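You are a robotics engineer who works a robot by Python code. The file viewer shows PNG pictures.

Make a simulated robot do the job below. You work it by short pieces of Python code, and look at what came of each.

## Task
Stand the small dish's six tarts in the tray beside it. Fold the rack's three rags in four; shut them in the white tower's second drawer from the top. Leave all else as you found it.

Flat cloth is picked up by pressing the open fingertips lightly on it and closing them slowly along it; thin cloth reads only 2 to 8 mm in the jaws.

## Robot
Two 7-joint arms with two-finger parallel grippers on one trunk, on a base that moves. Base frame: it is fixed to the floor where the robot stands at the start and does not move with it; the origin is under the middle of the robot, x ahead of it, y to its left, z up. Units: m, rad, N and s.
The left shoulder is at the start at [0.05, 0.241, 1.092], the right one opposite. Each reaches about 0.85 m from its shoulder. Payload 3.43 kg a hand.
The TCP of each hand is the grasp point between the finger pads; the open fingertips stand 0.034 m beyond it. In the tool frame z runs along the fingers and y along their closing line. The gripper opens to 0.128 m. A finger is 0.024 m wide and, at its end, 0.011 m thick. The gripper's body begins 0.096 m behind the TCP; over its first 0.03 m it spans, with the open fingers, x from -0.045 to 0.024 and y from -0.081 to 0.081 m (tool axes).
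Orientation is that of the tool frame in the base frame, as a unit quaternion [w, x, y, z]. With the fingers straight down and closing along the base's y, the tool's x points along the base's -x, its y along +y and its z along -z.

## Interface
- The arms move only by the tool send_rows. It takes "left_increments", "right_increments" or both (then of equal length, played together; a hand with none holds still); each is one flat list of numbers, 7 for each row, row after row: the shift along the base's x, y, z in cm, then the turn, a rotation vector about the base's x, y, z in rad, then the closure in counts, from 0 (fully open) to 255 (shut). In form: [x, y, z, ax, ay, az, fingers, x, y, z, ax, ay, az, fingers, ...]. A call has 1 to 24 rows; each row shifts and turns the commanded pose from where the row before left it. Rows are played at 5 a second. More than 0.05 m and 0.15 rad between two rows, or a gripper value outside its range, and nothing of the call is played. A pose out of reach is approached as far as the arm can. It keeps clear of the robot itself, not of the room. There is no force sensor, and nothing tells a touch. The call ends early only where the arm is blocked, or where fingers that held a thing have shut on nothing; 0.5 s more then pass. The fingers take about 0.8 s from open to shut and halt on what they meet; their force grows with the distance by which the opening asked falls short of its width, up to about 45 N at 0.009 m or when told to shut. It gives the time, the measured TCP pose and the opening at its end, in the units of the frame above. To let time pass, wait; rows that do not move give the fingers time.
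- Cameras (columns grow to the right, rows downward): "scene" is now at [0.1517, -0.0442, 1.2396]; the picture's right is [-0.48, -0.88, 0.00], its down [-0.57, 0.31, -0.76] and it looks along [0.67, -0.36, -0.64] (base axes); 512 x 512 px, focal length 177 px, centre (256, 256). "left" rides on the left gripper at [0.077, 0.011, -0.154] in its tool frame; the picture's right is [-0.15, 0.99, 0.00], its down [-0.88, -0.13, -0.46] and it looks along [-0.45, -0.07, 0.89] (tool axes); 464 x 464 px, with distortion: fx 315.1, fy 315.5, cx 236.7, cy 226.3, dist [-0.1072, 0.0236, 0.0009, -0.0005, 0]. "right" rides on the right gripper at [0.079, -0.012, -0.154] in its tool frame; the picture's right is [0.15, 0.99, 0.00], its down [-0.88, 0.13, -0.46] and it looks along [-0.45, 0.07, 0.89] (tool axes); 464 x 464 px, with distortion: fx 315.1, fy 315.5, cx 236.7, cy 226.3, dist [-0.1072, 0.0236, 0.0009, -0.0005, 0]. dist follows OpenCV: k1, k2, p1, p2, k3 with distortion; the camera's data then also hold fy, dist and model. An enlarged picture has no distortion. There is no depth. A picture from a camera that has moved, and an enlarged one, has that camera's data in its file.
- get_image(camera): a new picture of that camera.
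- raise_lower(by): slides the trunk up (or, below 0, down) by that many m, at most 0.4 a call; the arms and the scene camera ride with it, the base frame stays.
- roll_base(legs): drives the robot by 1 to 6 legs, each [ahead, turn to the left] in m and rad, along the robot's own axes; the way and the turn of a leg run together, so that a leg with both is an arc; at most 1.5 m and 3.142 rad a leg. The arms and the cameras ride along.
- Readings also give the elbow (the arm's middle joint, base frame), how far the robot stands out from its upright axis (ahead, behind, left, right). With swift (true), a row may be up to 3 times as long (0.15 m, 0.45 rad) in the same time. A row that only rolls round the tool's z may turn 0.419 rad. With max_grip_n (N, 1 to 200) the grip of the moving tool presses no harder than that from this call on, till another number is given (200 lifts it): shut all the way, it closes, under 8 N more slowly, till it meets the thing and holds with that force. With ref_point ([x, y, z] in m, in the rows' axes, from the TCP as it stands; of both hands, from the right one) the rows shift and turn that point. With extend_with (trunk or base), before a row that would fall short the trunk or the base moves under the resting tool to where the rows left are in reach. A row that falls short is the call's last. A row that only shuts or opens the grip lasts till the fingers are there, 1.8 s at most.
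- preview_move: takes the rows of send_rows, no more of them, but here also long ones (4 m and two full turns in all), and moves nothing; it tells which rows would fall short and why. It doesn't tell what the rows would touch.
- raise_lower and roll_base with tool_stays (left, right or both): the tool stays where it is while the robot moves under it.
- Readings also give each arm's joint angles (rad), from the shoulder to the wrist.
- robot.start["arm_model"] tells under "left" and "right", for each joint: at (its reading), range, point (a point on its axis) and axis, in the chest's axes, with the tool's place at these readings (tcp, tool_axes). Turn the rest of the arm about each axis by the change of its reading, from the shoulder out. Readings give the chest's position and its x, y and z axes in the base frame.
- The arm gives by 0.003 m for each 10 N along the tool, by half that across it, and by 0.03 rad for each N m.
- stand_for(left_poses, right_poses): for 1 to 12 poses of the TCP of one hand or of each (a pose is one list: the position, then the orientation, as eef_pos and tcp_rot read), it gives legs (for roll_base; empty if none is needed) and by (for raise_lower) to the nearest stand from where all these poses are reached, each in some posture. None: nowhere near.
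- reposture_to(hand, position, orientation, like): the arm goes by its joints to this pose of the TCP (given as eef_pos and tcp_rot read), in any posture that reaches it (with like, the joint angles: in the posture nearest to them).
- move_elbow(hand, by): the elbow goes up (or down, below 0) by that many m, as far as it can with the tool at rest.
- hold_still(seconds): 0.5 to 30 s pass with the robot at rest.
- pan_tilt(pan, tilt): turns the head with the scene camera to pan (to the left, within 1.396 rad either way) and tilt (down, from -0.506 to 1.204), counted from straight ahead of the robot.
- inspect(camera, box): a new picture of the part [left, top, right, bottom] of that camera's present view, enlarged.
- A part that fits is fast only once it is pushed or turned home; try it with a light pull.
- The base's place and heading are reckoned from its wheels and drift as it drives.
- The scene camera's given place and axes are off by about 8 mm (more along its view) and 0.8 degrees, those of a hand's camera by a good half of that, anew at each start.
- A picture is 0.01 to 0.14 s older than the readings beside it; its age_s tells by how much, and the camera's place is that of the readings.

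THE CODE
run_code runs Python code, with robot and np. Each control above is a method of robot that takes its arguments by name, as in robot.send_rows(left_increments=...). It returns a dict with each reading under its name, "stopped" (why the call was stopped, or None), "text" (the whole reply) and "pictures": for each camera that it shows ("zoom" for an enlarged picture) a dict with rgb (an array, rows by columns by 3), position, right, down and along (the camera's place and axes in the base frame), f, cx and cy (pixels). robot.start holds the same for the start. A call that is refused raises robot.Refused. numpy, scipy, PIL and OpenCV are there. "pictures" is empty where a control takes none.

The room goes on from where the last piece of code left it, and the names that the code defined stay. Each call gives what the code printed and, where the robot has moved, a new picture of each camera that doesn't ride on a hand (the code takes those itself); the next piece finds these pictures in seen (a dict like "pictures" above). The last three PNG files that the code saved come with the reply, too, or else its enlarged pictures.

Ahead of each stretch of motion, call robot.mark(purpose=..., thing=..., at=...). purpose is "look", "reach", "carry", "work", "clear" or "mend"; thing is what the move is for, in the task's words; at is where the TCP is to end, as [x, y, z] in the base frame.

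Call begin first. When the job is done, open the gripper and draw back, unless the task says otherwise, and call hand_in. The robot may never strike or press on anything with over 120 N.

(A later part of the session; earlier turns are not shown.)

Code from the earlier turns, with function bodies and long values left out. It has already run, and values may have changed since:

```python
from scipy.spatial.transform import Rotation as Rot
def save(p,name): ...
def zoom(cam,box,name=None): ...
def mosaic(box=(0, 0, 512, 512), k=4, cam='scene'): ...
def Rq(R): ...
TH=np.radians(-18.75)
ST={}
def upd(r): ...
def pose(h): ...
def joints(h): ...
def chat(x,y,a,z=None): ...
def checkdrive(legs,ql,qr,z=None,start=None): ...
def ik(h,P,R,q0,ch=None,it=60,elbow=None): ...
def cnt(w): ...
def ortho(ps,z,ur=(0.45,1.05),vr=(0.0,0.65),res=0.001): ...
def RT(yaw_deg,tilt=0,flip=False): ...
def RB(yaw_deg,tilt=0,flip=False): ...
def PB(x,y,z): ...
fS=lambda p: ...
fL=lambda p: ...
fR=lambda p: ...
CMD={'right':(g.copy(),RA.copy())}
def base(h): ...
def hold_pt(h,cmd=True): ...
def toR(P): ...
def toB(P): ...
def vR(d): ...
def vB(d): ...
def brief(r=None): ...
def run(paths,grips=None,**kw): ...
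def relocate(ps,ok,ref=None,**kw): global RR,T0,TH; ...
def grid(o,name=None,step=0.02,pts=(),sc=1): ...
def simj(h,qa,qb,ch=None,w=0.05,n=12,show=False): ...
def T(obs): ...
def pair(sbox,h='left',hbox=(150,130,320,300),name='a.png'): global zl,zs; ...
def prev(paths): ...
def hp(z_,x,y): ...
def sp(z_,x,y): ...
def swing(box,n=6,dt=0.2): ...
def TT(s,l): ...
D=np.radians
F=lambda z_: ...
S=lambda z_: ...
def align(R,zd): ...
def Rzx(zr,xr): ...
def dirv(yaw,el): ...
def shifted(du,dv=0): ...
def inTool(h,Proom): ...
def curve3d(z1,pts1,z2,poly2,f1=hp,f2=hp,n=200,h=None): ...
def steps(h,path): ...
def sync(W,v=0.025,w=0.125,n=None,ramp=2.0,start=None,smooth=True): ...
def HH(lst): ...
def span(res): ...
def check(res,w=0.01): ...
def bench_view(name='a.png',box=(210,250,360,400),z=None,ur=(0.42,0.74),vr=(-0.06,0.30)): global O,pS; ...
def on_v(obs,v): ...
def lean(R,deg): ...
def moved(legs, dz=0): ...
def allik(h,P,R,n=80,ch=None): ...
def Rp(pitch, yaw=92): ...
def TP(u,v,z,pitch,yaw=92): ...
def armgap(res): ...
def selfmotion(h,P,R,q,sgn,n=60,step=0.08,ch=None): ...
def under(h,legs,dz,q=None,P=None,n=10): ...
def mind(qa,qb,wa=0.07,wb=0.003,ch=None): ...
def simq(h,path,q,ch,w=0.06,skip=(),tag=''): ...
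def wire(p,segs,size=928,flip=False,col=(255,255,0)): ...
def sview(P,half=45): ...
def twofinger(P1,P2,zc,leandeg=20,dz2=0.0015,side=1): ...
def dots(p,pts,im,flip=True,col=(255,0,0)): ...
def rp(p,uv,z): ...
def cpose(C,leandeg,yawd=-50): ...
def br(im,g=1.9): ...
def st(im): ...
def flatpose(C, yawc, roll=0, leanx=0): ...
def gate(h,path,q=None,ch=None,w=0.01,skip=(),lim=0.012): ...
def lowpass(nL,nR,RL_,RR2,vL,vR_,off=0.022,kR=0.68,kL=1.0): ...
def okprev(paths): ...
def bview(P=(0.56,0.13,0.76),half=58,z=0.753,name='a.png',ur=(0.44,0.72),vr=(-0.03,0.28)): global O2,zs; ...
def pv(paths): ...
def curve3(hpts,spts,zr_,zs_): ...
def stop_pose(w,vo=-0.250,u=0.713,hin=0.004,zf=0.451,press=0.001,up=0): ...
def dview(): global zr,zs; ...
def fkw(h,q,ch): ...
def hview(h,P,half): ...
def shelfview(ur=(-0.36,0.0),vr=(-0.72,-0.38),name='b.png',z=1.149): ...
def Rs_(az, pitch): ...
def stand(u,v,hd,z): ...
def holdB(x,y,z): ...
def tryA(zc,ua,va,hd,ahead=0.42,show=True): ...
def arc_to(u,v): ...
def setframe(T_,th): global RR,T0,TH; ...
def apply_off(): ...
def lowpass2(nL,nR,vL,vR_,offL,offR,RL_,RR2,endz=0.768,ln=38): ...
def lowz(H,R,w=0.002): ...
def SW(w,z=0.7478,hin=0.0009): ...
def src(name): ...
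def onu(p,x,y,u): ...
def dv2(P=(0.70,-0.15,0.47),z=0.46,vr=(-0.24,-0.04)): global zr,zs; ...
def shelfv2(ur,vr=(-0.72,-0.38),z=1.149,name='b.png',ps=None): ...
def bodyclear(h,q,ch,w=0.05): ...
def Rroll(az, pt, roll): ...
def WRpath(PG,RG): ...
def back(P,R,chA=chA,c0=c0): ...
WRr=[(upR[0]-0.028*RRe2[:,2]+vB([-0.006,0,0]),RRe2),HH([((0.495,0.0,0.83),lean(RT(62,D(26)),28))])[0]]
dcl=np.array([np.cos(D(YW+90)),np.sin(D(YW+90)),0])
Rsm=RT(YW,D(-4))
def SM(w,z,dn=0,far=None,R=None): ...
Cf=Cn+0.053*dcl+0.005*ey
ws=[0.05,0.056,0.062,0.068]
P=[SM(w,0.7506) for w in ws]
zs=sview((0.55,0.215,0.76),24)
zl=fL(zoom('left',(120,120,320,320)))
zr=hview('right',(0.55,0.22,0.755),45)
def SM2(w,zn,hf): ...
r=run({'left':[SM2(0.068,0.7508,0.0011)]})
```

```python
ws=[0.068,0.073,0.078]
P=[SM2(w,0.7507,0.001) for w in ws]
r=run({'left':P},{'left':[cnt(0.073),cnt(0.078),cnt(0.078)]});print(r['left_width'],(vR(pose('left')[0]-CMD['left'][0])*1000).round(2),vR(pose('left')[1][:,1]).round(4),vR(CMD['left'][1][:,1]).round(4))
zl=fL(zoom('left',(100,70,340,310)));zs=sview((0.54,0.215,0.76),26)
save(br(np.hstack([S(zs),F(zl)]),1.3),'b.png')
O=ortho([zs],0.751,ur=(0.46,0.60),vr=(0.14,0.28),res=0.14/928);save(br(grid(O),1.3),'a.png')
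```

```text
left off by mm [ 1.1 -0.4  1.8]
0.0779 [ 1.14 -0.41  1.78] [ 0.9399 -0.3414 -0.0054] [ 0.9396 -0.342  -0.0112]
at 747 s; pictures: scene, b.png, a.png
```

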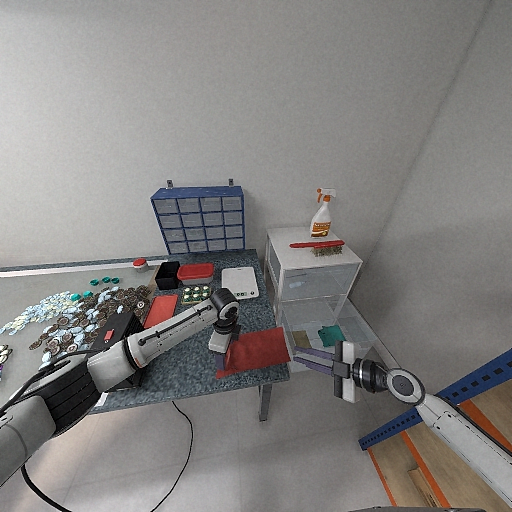

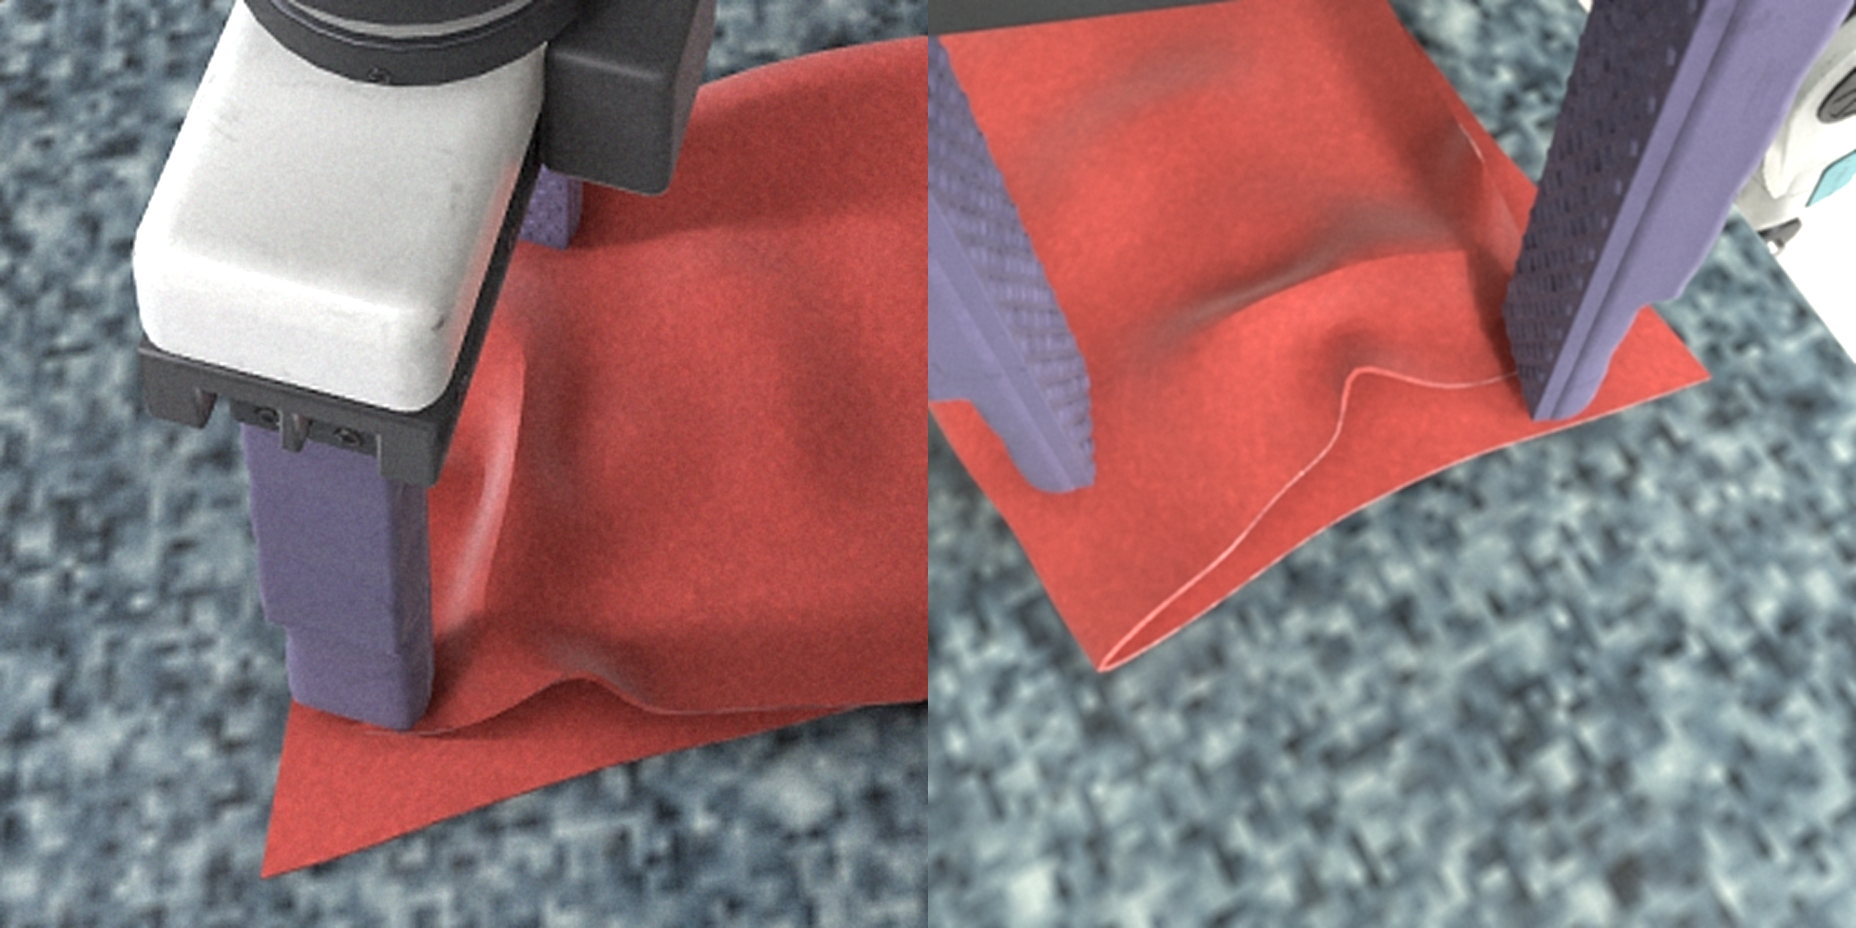

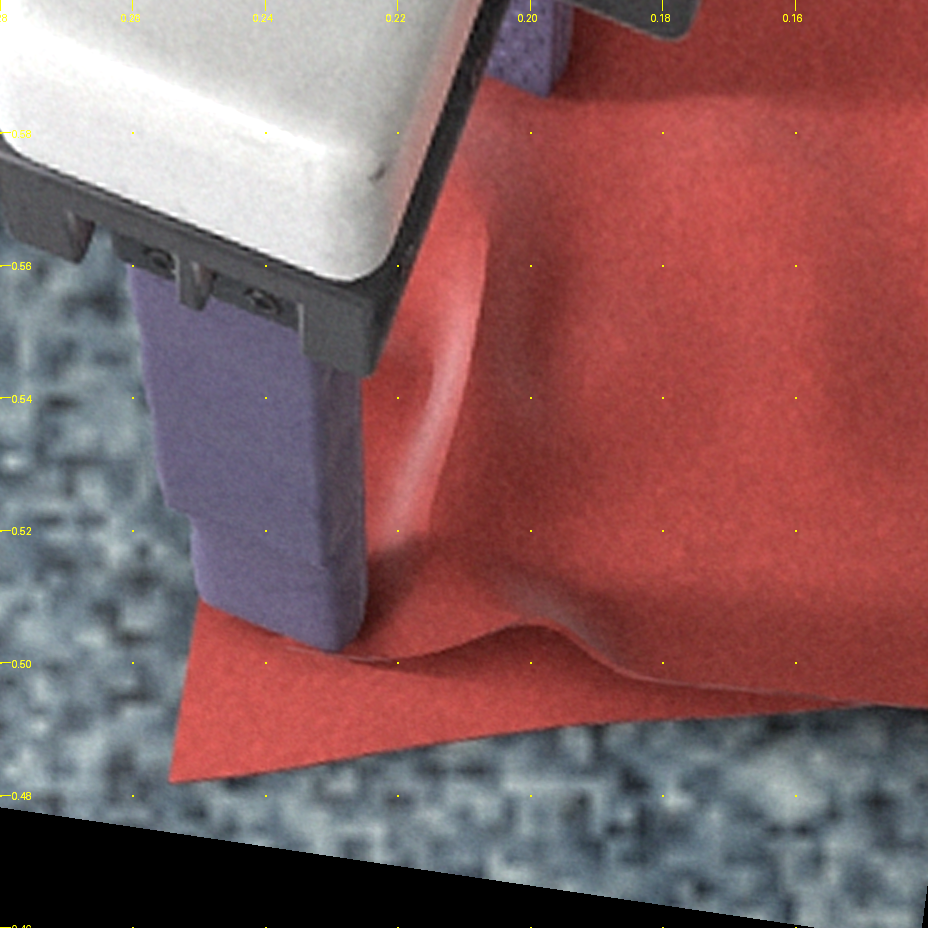

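```python
piv=toB(np.r_[(Cf+0.005*dcl)[:2],0])
def rotp(x,a):
    Rz=Rot.from_euler('z',a).as_matrix();return (piv+Rz@(x[0]-piv),Rz@x[1])
P=[rotp(SM2(w,0.7507,0.001),a) for w,a in[(0.078,-0.02),(0.081,-0.055),(0.084,-0.09),(0.084,-0.11)]]
r=run({'left':P},{'left':[cnt(0.081),cnt(0.084),cnt(0.084),cnt(0.084)]});print(r['left_width'],(vR(pose('left')[0]-CMD['left'][0])*1000).round(2),vR(pose('left')[1][:,1]).round(4),vR(CMD['left'][1][:,1]).round(4))
zl=fL(zoom('left',(100,70,340,310)));zs=sview((0.54,0.215,0.76),26)
save(br(np.hstack([S(zs),F(zl)]),1.3),'b.png')
O=ortho([zs],0.751,ur=(0.46,0.60),vr=(0.14,0.28),res=0.14/928);save(br(grid(O),1.3),'a.png')
```

```text
left off by mm [ 0.6 -0.   1.9]
0.084 [ 0.6  -0.04  1.88] [ 0.8963 -0.4435 -0.0069] [ 0.8964 -0.4431 -0.0105]
at 748 s; pictures: scene, b.png, a.png
```

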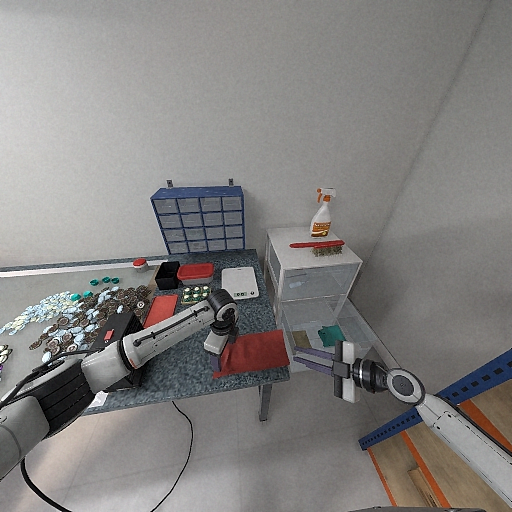

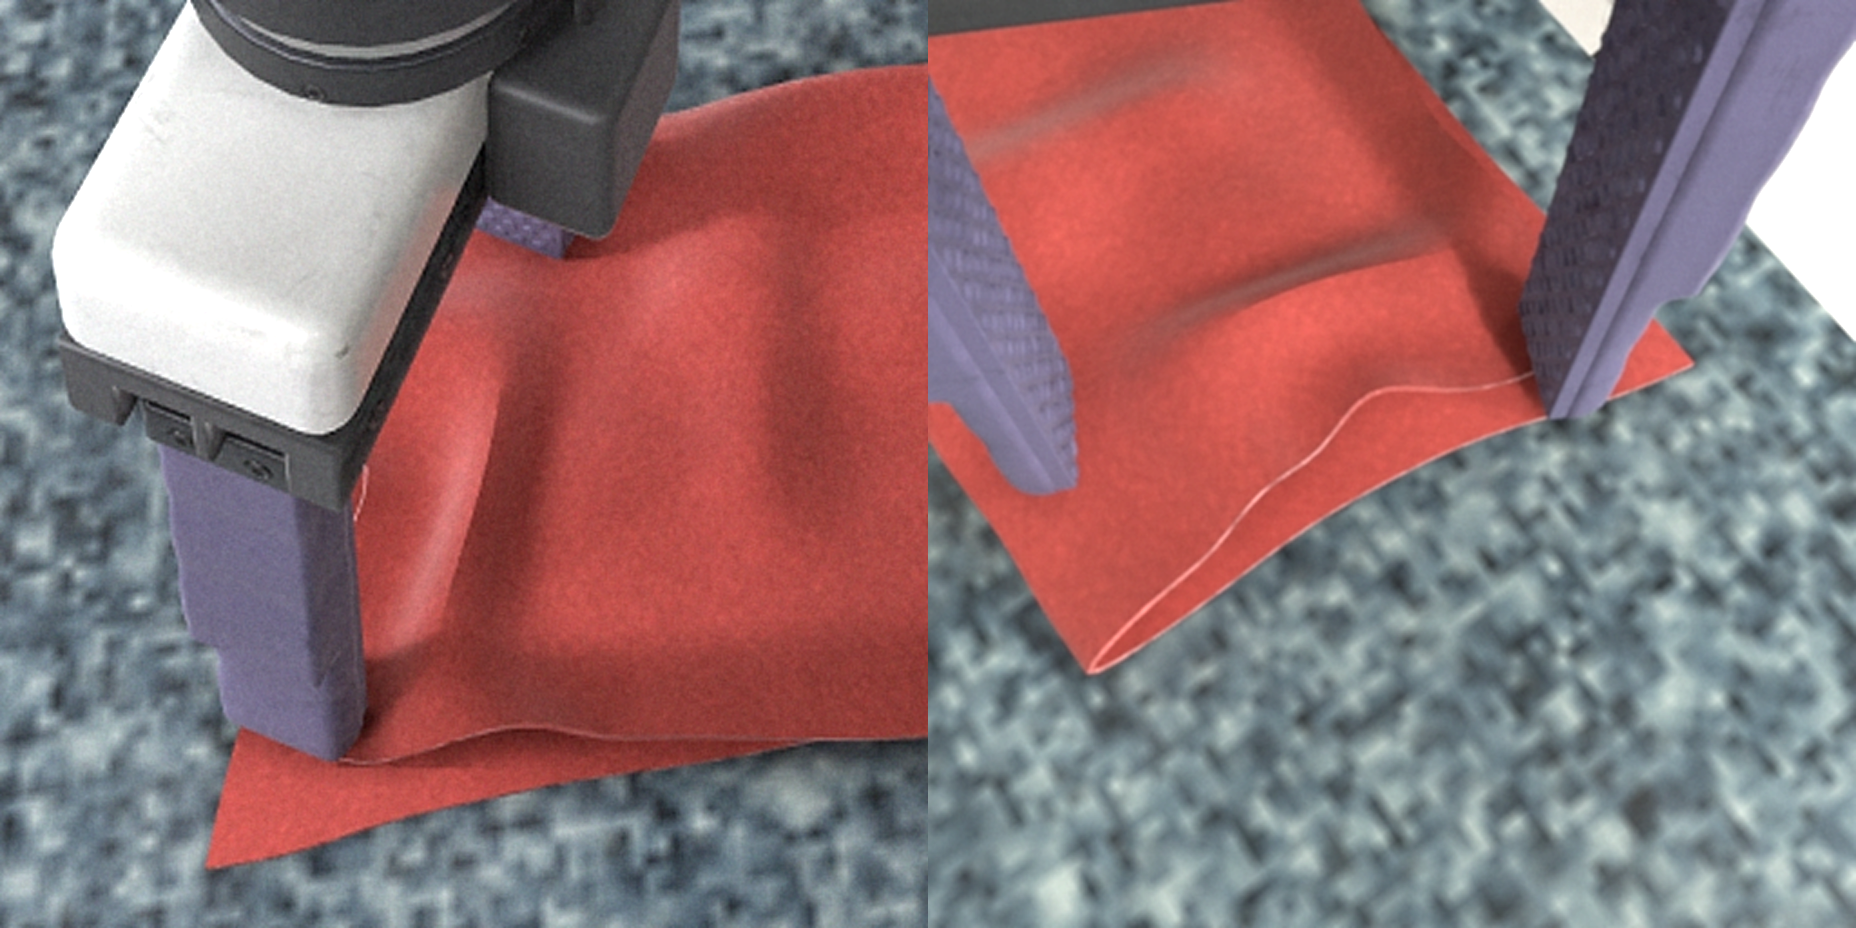

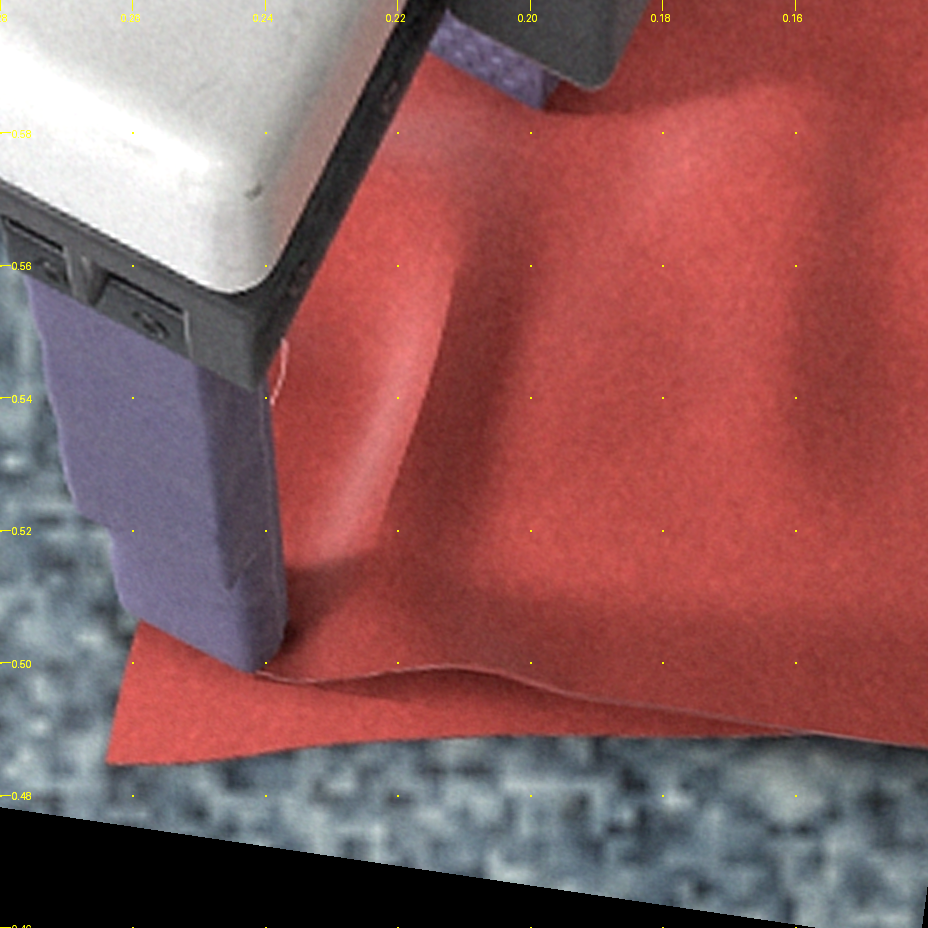

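```python
bview(P=(0.55,0.13,0.76),half=56,z=0.752,ur=(0.43,0.75),vr=(-0.04,0.28))
```

```text
at 748 s; pictures: a.png
```

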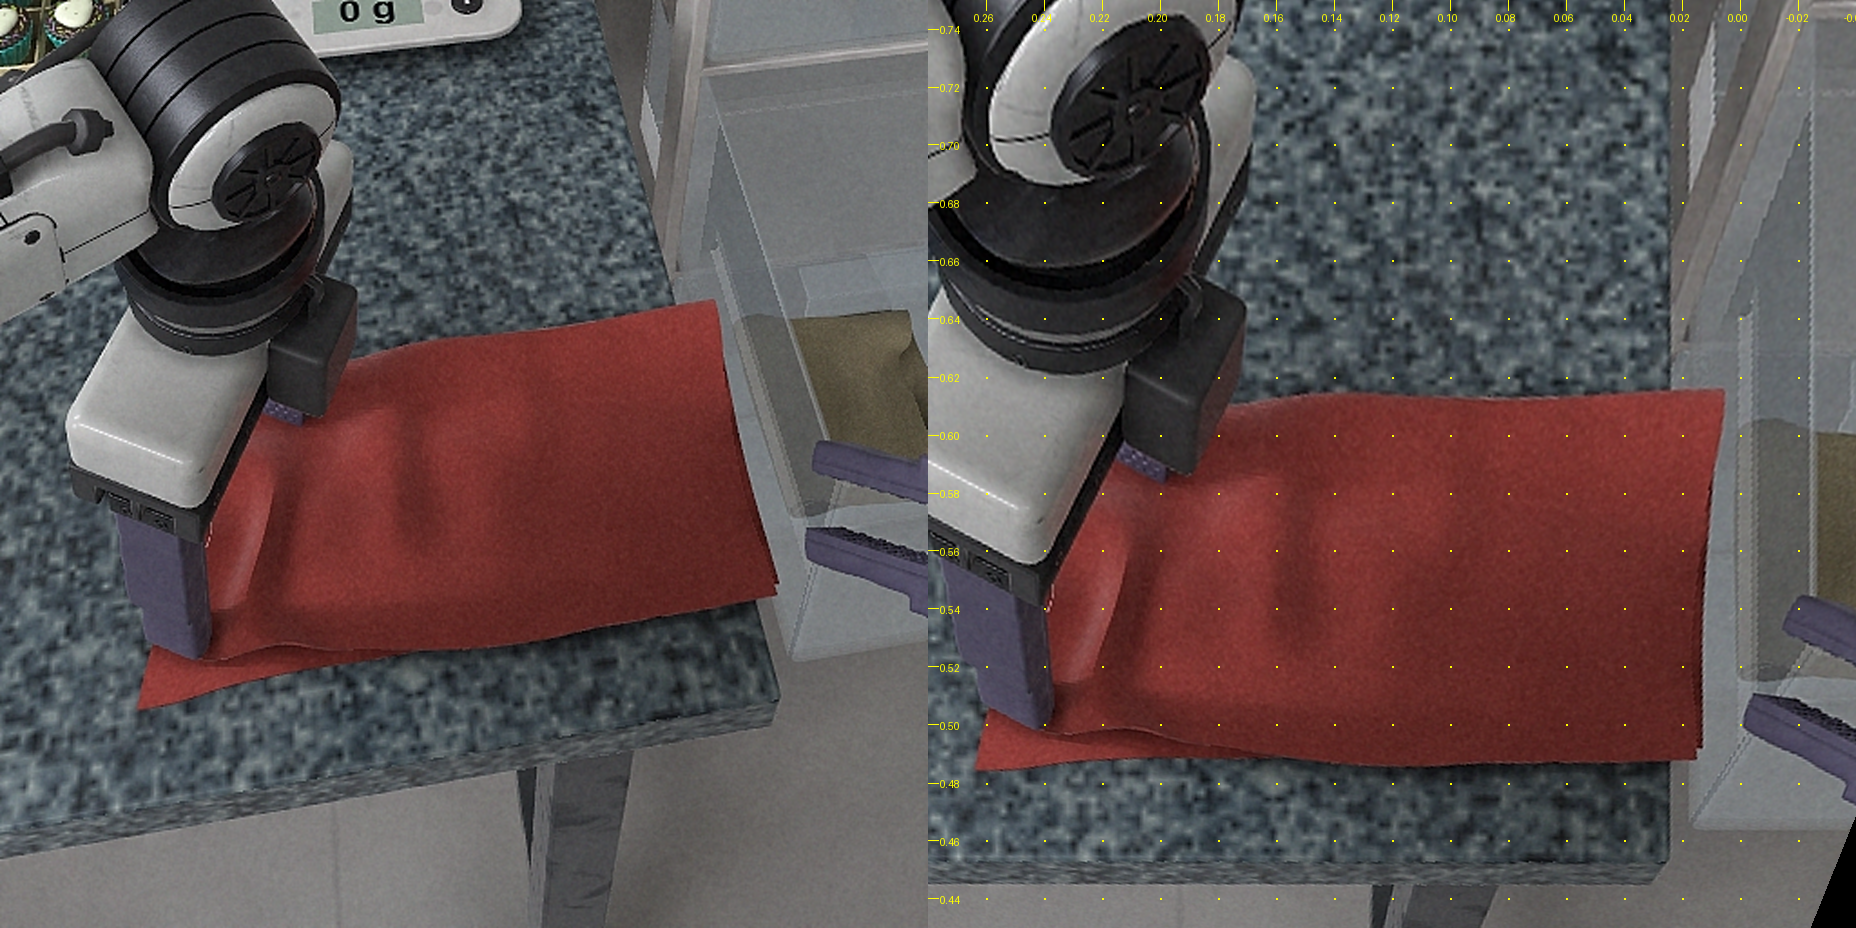

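```python
p,R=base('left')
P=[(p+vB([0.003*k,-0.0095*k,0]),R) for k in(0.25,0.65,1)]
r=run({'left':P})
p,R=base('left')
WL=[(p+[0,0,0.012],R),(p+vB([-0.005,0.01,0.05]),R),HH([((0.53,0.28,0.90),RT(-85,D(22)))])[0],(PB(0.47,0.17,1.10),RB(-50,0.7)),(PB(0.45,0.20,1.27),RB(-35,0.88))]
rl=sync({'left':WL},v=0.045,w=0.14,ramp=4);gate('left',rl['left'],w=0.08,skip=[('bench','finger')],lim=0.03);okprev(rl);print(len(rl['left']))
robot.mark(purpose='clear',thing='red rag',at=[float(x) for x in WL[-1][0]])
k=6
r=run({'left':rl['left'][:k]});print(hold_pt('left'))
zl=fL(zoom('left',(100,70,380,350)));save(br(F(zl),1.3),'b.png')
bview(P=(0.55,0.13,0.76),half=56,z=0.752,ur=(0.43,0.75),vr=(-0.04,0.28))
```

```text
left off by mm [0.4 1.2 1.9]
left err 0.0 q [ 1.21  0.76 -0.27  2.15  1.4  -1.84  0.43] [('heater', 'l.fore', 0.104), ('heater', 'l.upper', 0.107), ('leg', 'l.finger', 0.109)]
every row is in reach
19
left off by mm [0.8 0.  0.9]
[0.5378 0.2621 0.858 ]
at 751 s; pictures: scene, b.png, a.png
```

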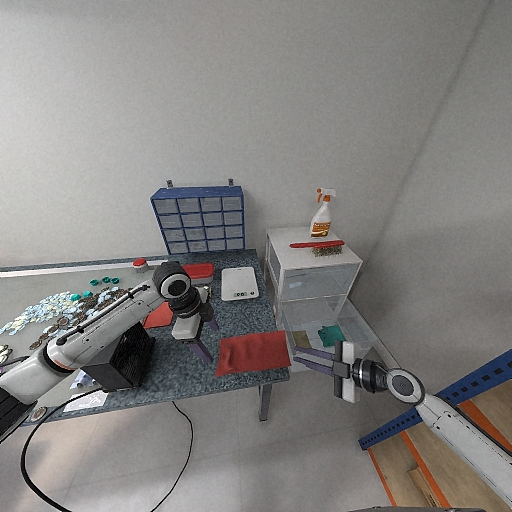

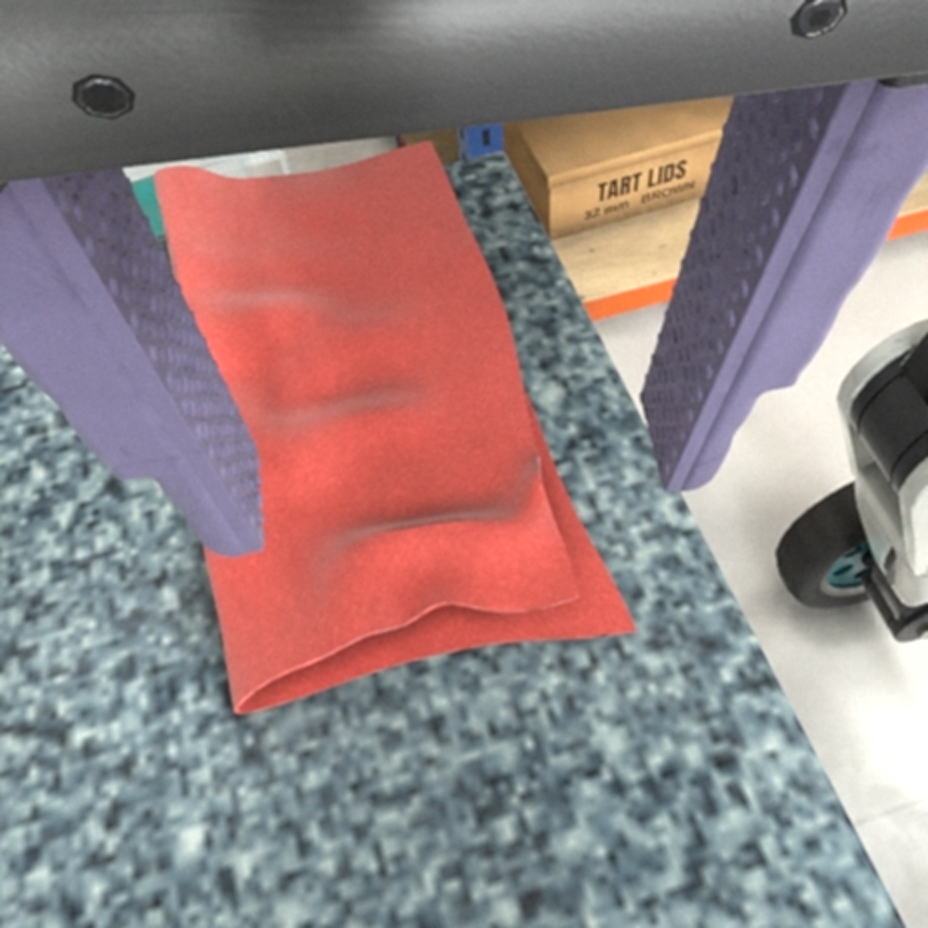

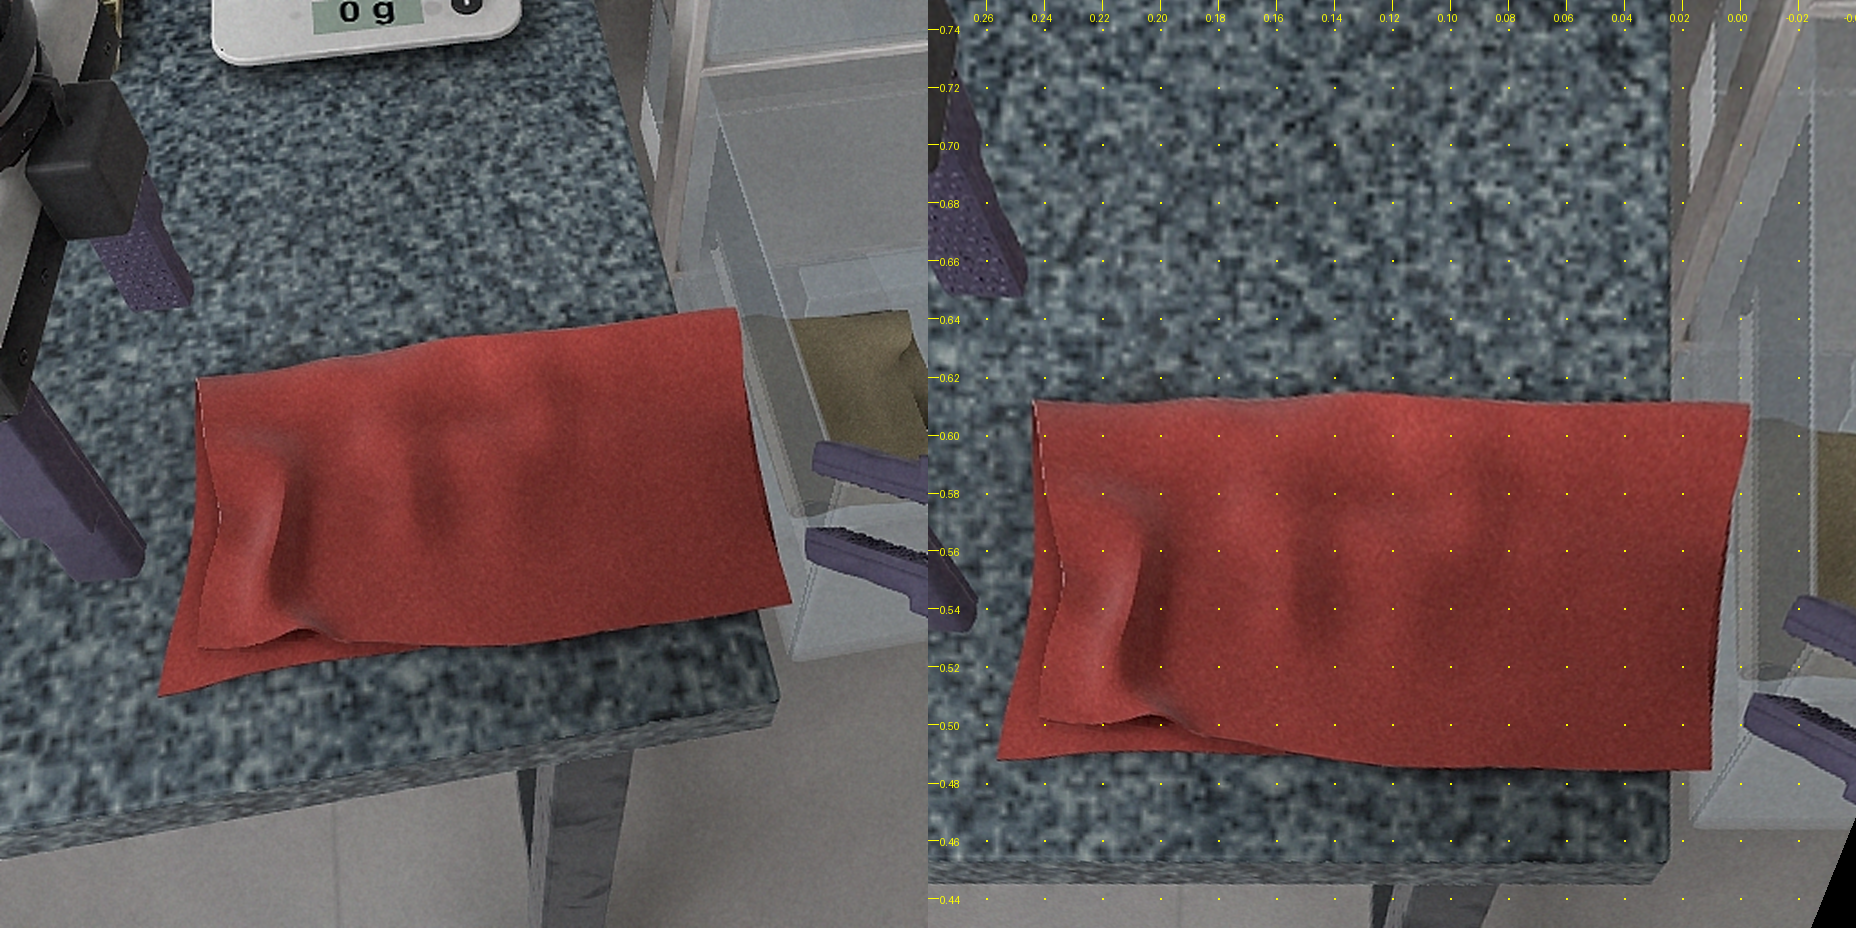

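```python
rl=sync({'left':WL[2:]},v=0.045,w=0.14,ramp=2);n=len(rl['left'])
r2=sync({'right':WRr[1:]},v=0.022,w=0.1,ramp=2);r2['right']+=[r2['right'][-1]]*(n-len(r2['right']));rl.update(r2)
gate('left',rl['left'],w=0.08,lim=0.03);gate('right',rl['right'],w=0.044,lim=0.03);okprev(rl)
r=run(rl,{'left':cnt(0.044),'right':cnt(0.044)});brief(r)
x,y,a=ST['robot x, y, heading'];b=toR([x,y,0]);h=a-TH
legs=[[0.077,float(D(20.5)-h)]];s=checkdrive(legs,joints('left'),joints('right'))
```

```text
left err 0.0 q [ 1.22  0.78 -0.28  2.15  1.41 -1.82  0.44] [('bench', 'l.finger', 0.11), ('heater', 'l.fore', 0.118), ('heater', 'l.cam', 0.124)]
right err 0.0 q [-0.34  0.53 -0.08  2.26  0.68 -1.01 -0.84] [('bench', 'r.finger', 0.038), ('leg', 'r.finger', 0.079), ('shelf', 'r.fore', 0.147)]
every row is in reach
stopped: None  t 753.8
left tcp [0.5414 0.3769 1.2702] hold [0.5561 0.3662 1.2435] z-axis [ 0.622 -0.455 -0.637] y-axis [ 0.591  0.807 -0.   ] w 0.0449 elbow [0.346 0.657 1.18 ] q [ 1.26  0.86 -0.36  2.14  1.46 -1.73  0.45]
right tcp [ 0.4787 -0.0066  0.8566] hold [ 0.496  -0.0003  0.8301] z-axis [ 0.602  0.425 -0.676] y-axis [-0.783  0.479 -0.397] w 0.044 elbow [ 0.058 -0.207  0.965] q [-0.34  0.53 -0.08  2.26  0.69 -1.   -0.85]
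base uv [0.0867 0.1859] head -1.1 chest z 1.2244 out [0.5, 0.28, 0.55, 0.46]
end [0.1622 0.1988] 20.5 [('bench', 'r.finger', 0.05), ('leg', 'r.finger', 0.076), ('leg', 'knee', 0.093), ('bench', 'r.body', 0.128), ('scale', 'r.finger', 0.133)]
at 754 s; pictures: scene
```

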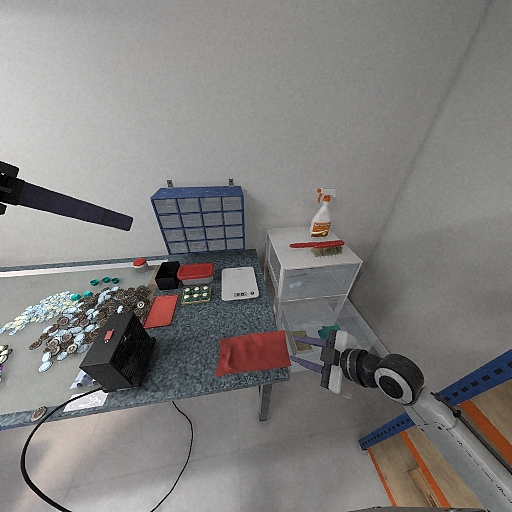

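```python
u0=0.551
for legs in([[0.077,0.377]],[[0,0.377],[0.079,0]]):
    s=checkdrive(legs,joints('left'),joints('right'));chB=chat(*s)
    hov=TP(u0+0.002,0.232,0.795,-92,94)
    qT=ik('right',*hov,np.array([0.94,0.52,-1.25,1.92,1.05,-1.76,1.64]),chB)[0];print(qT.round(2));simj('right',joints('right'),qT,ch=chB,w=0.044)
    Wf=[TP(u0,0.22,0.749,-92,93),TP(u0,0.20,0.79,-88,92),TP(u0,0.17,0.82,-82,92),TP(u0,0.125,0.83,-73,90),TP(u0,0.085,0.817,-61,90)]
    q=simq('right',sync({'right':Wf},start={'right':hov})['right'],qT,chB,0.003,skip=[('bench','finger')])
    for k in np.linspace(0,1,8): q=ik('right',*Wf[-1],q,(chB[0]+[0,0,-0.22*k],chB[1]))[0]
    chB2=(chB[0]+[0,0,-0.22],chB[1]);print(q.round(2))
    Wg=[TP(u0,0.04,0.77,-30,90),TP(u0,-0.035,0.77,-27,90),TP(u0,0.024,0.755,-26,90),TP(0.565,0.0245,0.828,-56,90)]
    q=simq('right',sync({'right':Wg},start={'right':Wf[-1]})['right'],q,chB2,0.06,skip=[('bench','finger'),('leg','finger')])
```

```text
end [0.1622 0.1987] 20.451464525390872 [('bench', 'r.finger', 0.05), ('leg', 'r.finger', 0.076), ('leg', 'knee', 0.093), ('bench', 'r.body', 0.128), ('scale', 'r.finger', 0.133)]
[ 0.9   0.51 -1.31  1.87  0.99 -1.68  1.54]
right joint path [('bench', 'r.finger', 0.042), ('bench', 'r.body', 0.128), ('leg', 'r.finger', 0.128), ('heaterfoot', 'r.finger', 0.13), ('bench', 'r.cam', 0.137)]
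 right err 0.0 q [ 0.5   1.47 -1.13  2.2   1.4  -0.69  0.98] elb [ 0.43 -0.29  1.19] [('leg', 'r.finger', 0.091), ('post', 'r.fore', 0.097), ('post', 'r.upper', 0.097), ('shelf', 'r.fore', 0.104)]
[ 0.88  1.68 -0.71  2.38  1.99 -1.19  1.05]
 right err 0.0 q [ 0.95  1.94 -0.91  2.25  2.26 -1.12  0.6 ] elb [ 0.33 -0.31  1.07] [('post', 'r.fore', 0.049), ('post', 'r.upper', 0.049), ('shelf', 'r.fore', 0.06), ('shelf', 'r.upper', 0.06)]
end [0.1608 0.2135] 20.451464525390872 [('bench', 'r.finger', 0.05), ('leg', 'r.finger', 0.085), ('leg', 'knee', 0.098), ('bench', 'r.body', 0.128), ('scale', 'r.finger', 0.134)]
[ 0.89  0.56 -1.3   1.91  0.99 -1.67  1.53]
right joint path [('bench', 'r.finger', 0.043), ('heaterfoot', 'r.finger', 0.125), ('bench', 'r.body', 0.128), ('leg', 'r.finger', 0.128), ('bench', 'r.cam', 0.137)]
 right err 0.0 q [ 0.5   1.52 -1.14  2.19  1.47 -0.66  0.9 ] elb [ 0.42 -0.28  1.2 ] [('leg', 'r.finger', 0.091), ('post', 'r.fore', 0.104), ('post', 'r.upper', 0.104), ('shelf', 'r.fore', 0.114)]
[ 0.86  1.76 -0.72  2.36  2.04 -1.16  0.96]
 right err 0.0 q [ 0.97  1.97 -0.95  2.22  2.29 -1.14  0.53] elb [ 0.32 -0.3   1.07] [('post', 'r.fore', 0.063), ('post', 'r.upper', 0.063), ('shelf', 'r.fore', 0.073), ('shelf', 'r.upper', 0.073)]
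at 754 s; pictures: none, as the robot has not moved
```

```python
legs=[[0.015,0.377],[0.066,0]];checkdrive(legs,joints('left'),joints('right'))
robot.mark(purpose='reach',thing='red rag: left end of the strip',at=[float(x) for x in TP(u0,0.232,0.75,-92,94)[0]])
r=upd(robot.roll_base(legs=legs));CMD.clear();print(r['stopped'])
M=fS(mosaic((192,224,448,480),4))
relocate(M,lambda u,v:0.63<u<0.78 and 0.05<v<0.40);apply_off();brief()
hov=TP(u0+0.002,0.232,0.795,-92,94)
qT=ik('right',*hov,np.array([0.94,0.52,-1.25,1.92,1.05,-1.76,1.64]))[0];print(qT.round(2))
simj('right',joints('right'),qT,w=0.044);print(mind(joints('left'),qT,0.044,0.044))
r=upd(robot.reposture_to(hand='right',position=[float(x) for x in hov[0]],orientation=[float(x) for x in Rq(hov[1])],like=[float(x) for x in qT]));CMD.clear();brief(r)
zs=sview((0.55,0.13,0.76),56);zr=fR(zoom('right',(110,40,370,300)));O1=ortho([zr],0.7505,ur=(0.46,0.64),vr=(0.14,0.32),res=0.18/928)
save(br(np.hstack([S(zs),grid(O1)]),1.2),'a.png')
```

```text
end [0.1633 0.2115] 20.451464525390872 [('bench', 'r.finger', 0.05), ('leg', 'r.finger', 0.082), ('leg', 'knee', 0.095), ('bench', 'r.body', 0.128), ('scale', 'r.finger', 0.132)]
None
relocate 185 mean shift mm [-0.7  4.3  0. ] turn deg 0.38 res mm 0.06
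relocate 186 mean shift mm [ 0. -0.  0.] turn deg 0.01 res mm 0.05
left tcp [0.5194 0.5554 1.2705] hold [0.537  0.5507 1.2438] z-axis [ 0.745 -0.2   -0.637] y-axis [ 0.258  0.966 -0.   ] w 0.0449 elbow [0.235 0.746 1.18 ] q [ 1.26  0.86 -0.36  2.14  1.46 -1.73  0.45]
right tcp [0.5998 0.1749 0.8564] hold [0.6135 0.187  0.8298] z-axis [ 0.406  0.615 -0.676] y-axis [-0.904  0.162 -0.395] w 0.044 elbow [ 0.28  -0.164  0.965] q [-0.34  0.53 -0.08  2.26  0.69 -1.   -0.85]
base uv [0.1609 0.2157] head 20.4 chest z 1.2244 out [0.5, 0.28, 0.55, 0.46]
[ 0.89  0.56 -1.3   1.91  0.99 -1.67  1.53]
right joint path [('bench', 'r.finger', 0.043), ('heaterfoot', 'r.finger', 0.125), ('bench', 'r.body', 0.128), ('leg', 'r.finger', 0.128), ('bench', 'r.cam', 0.137)]
(0.276, 'l.finger', 'r.wrist')
stopped: None  t 759.4
left tcp [0.5195 0.5554 1.2705] hold [0.5371 0.5507 1.2438] z-axis [ 0.745 -0.2   -0.637] y-axis [ 0.258  0.966 -0.   ] w 0.0449 elbow [0.237 0.745 1.179] q [ 1.27  0.86 -0.36  2.14  1.46 -1.73  0.45]
right tcp [0.553  0.2329 0.8287] hold [0.5441 0.2313 0.7977] z-axis [ 0.003 -0.034 -0.999] y-axis [-0.065  0.997 -0.034] w 0.044 elbow [ 0.541 -0.059  1.05 ] q [ 0.86  0.56 -1.27  1.91  0.98 -1.69  1.52]
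base uv [0.1613 0.2158] head 20.4 chest z 1.2235 out [0.5, 0.28, 0.55, 0.45]
at 759 s; pictures: scene, a.png
```

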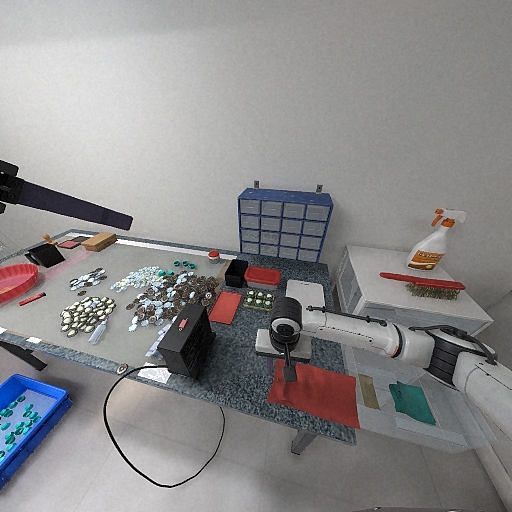

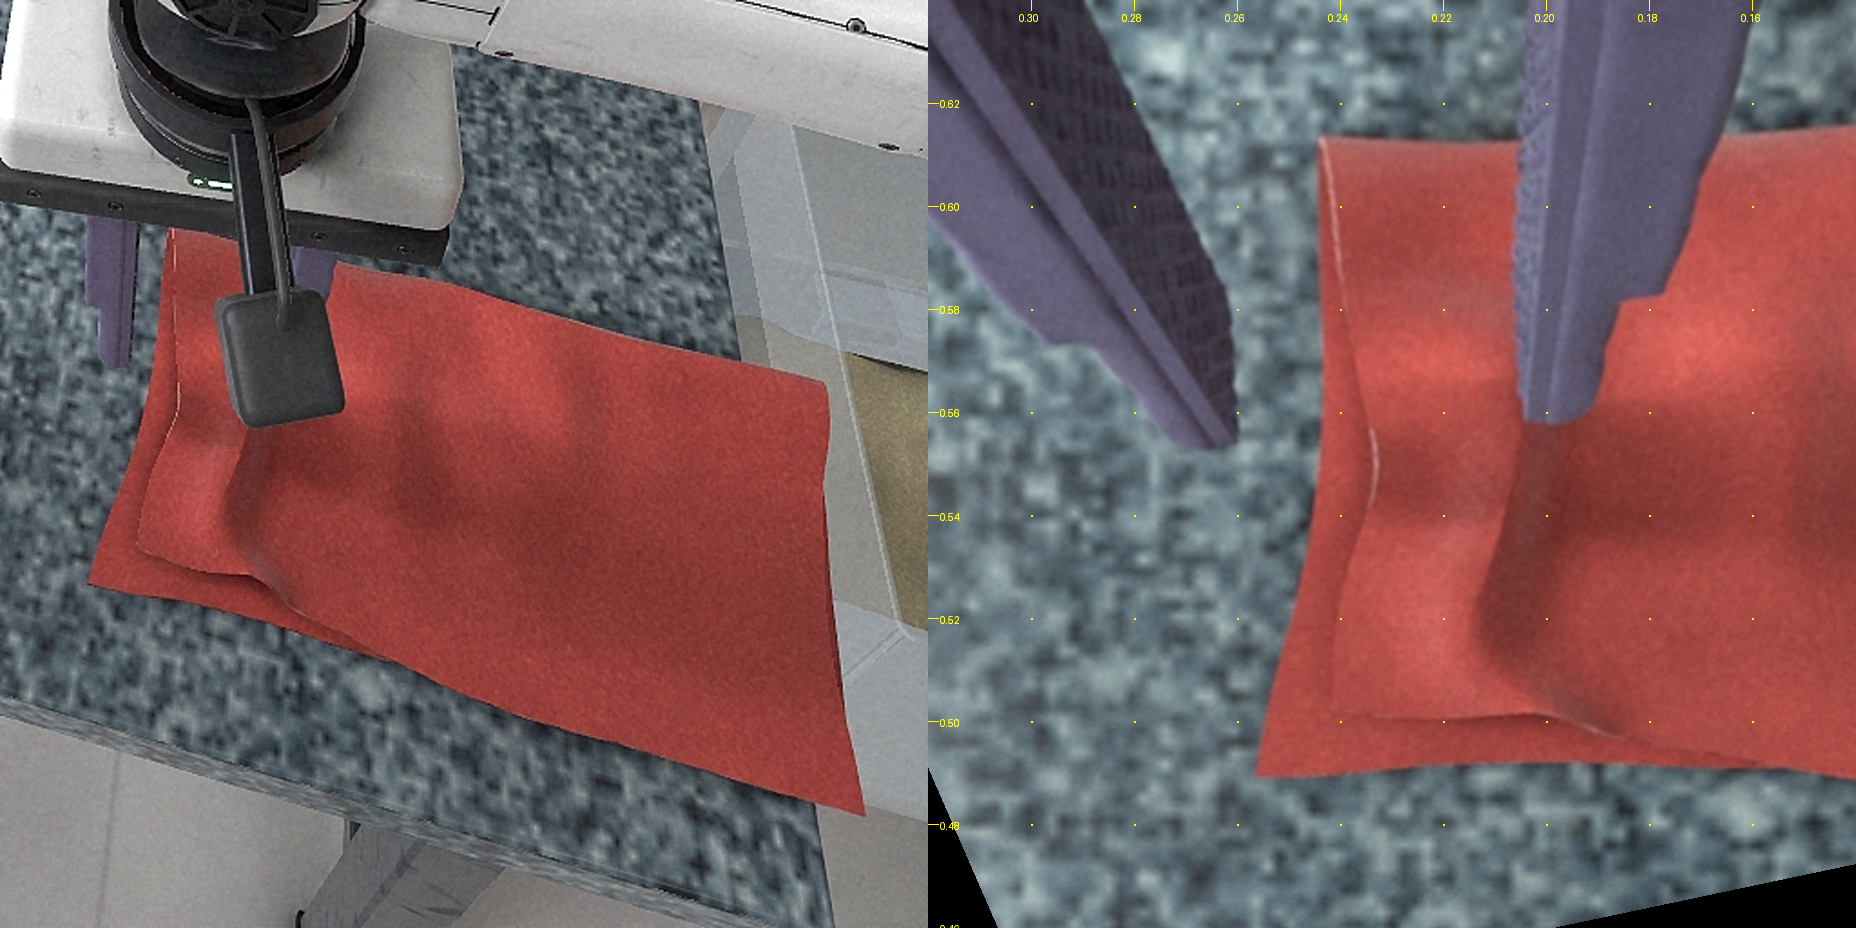

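```python
u0=0.553;vi=0.2105;yw=94
def SW(w,z=0.7478,hin=0.0009,dv=0): 
    return TP(u0-0.07*(w/2-0.02),vi+w/2+dv,z,-90-np.degrees(np.arcsin(hin/(w+0.008)))-0.3,yw)
P=[SW(0.041,0.78,dv=-0.004),SW(0.041,0.763,dv=-0.006),SW(0.041,0.754,dv=-0.003),SW(0.041,0.7505),SW(0.041)]
r=run({'right':P},{'right':cnt(0.041)},max_grip_n=14);print((vR(pose('right')[0]-CMD['right'][0])*1000).round(2))
za=fR(zoom('right',(140,80,340,280)))
r=run({'right':[SW(0.041),SW(0.034),SW(0.027),SW(0.020)]},{'right':[cnt(0.034),cnt(0.027),cnt(0.020),cnt(0.020)]});print(r['right_width'],(vR(pose('right')[0]-CMD['right'][0])*1000).round(2))
zr=fR(zoom('right',(150,90,330,270)));zs=sview((0.55,0.22,0.76),24)
save(br(np.hstack([S(zs),F(zr)]),1.2),'b.png');save(br(F(za),1.2),'a.png')
```

```text
right off by mm [-0.2  0.4  2.3]
[-0.25  0.37  2.31]
right off by mm [-0.5  1.3  2.6]
0.0202 [-0.47  1.33  2.62]
at 763 s; pictures: scene, b.png, a.png
```

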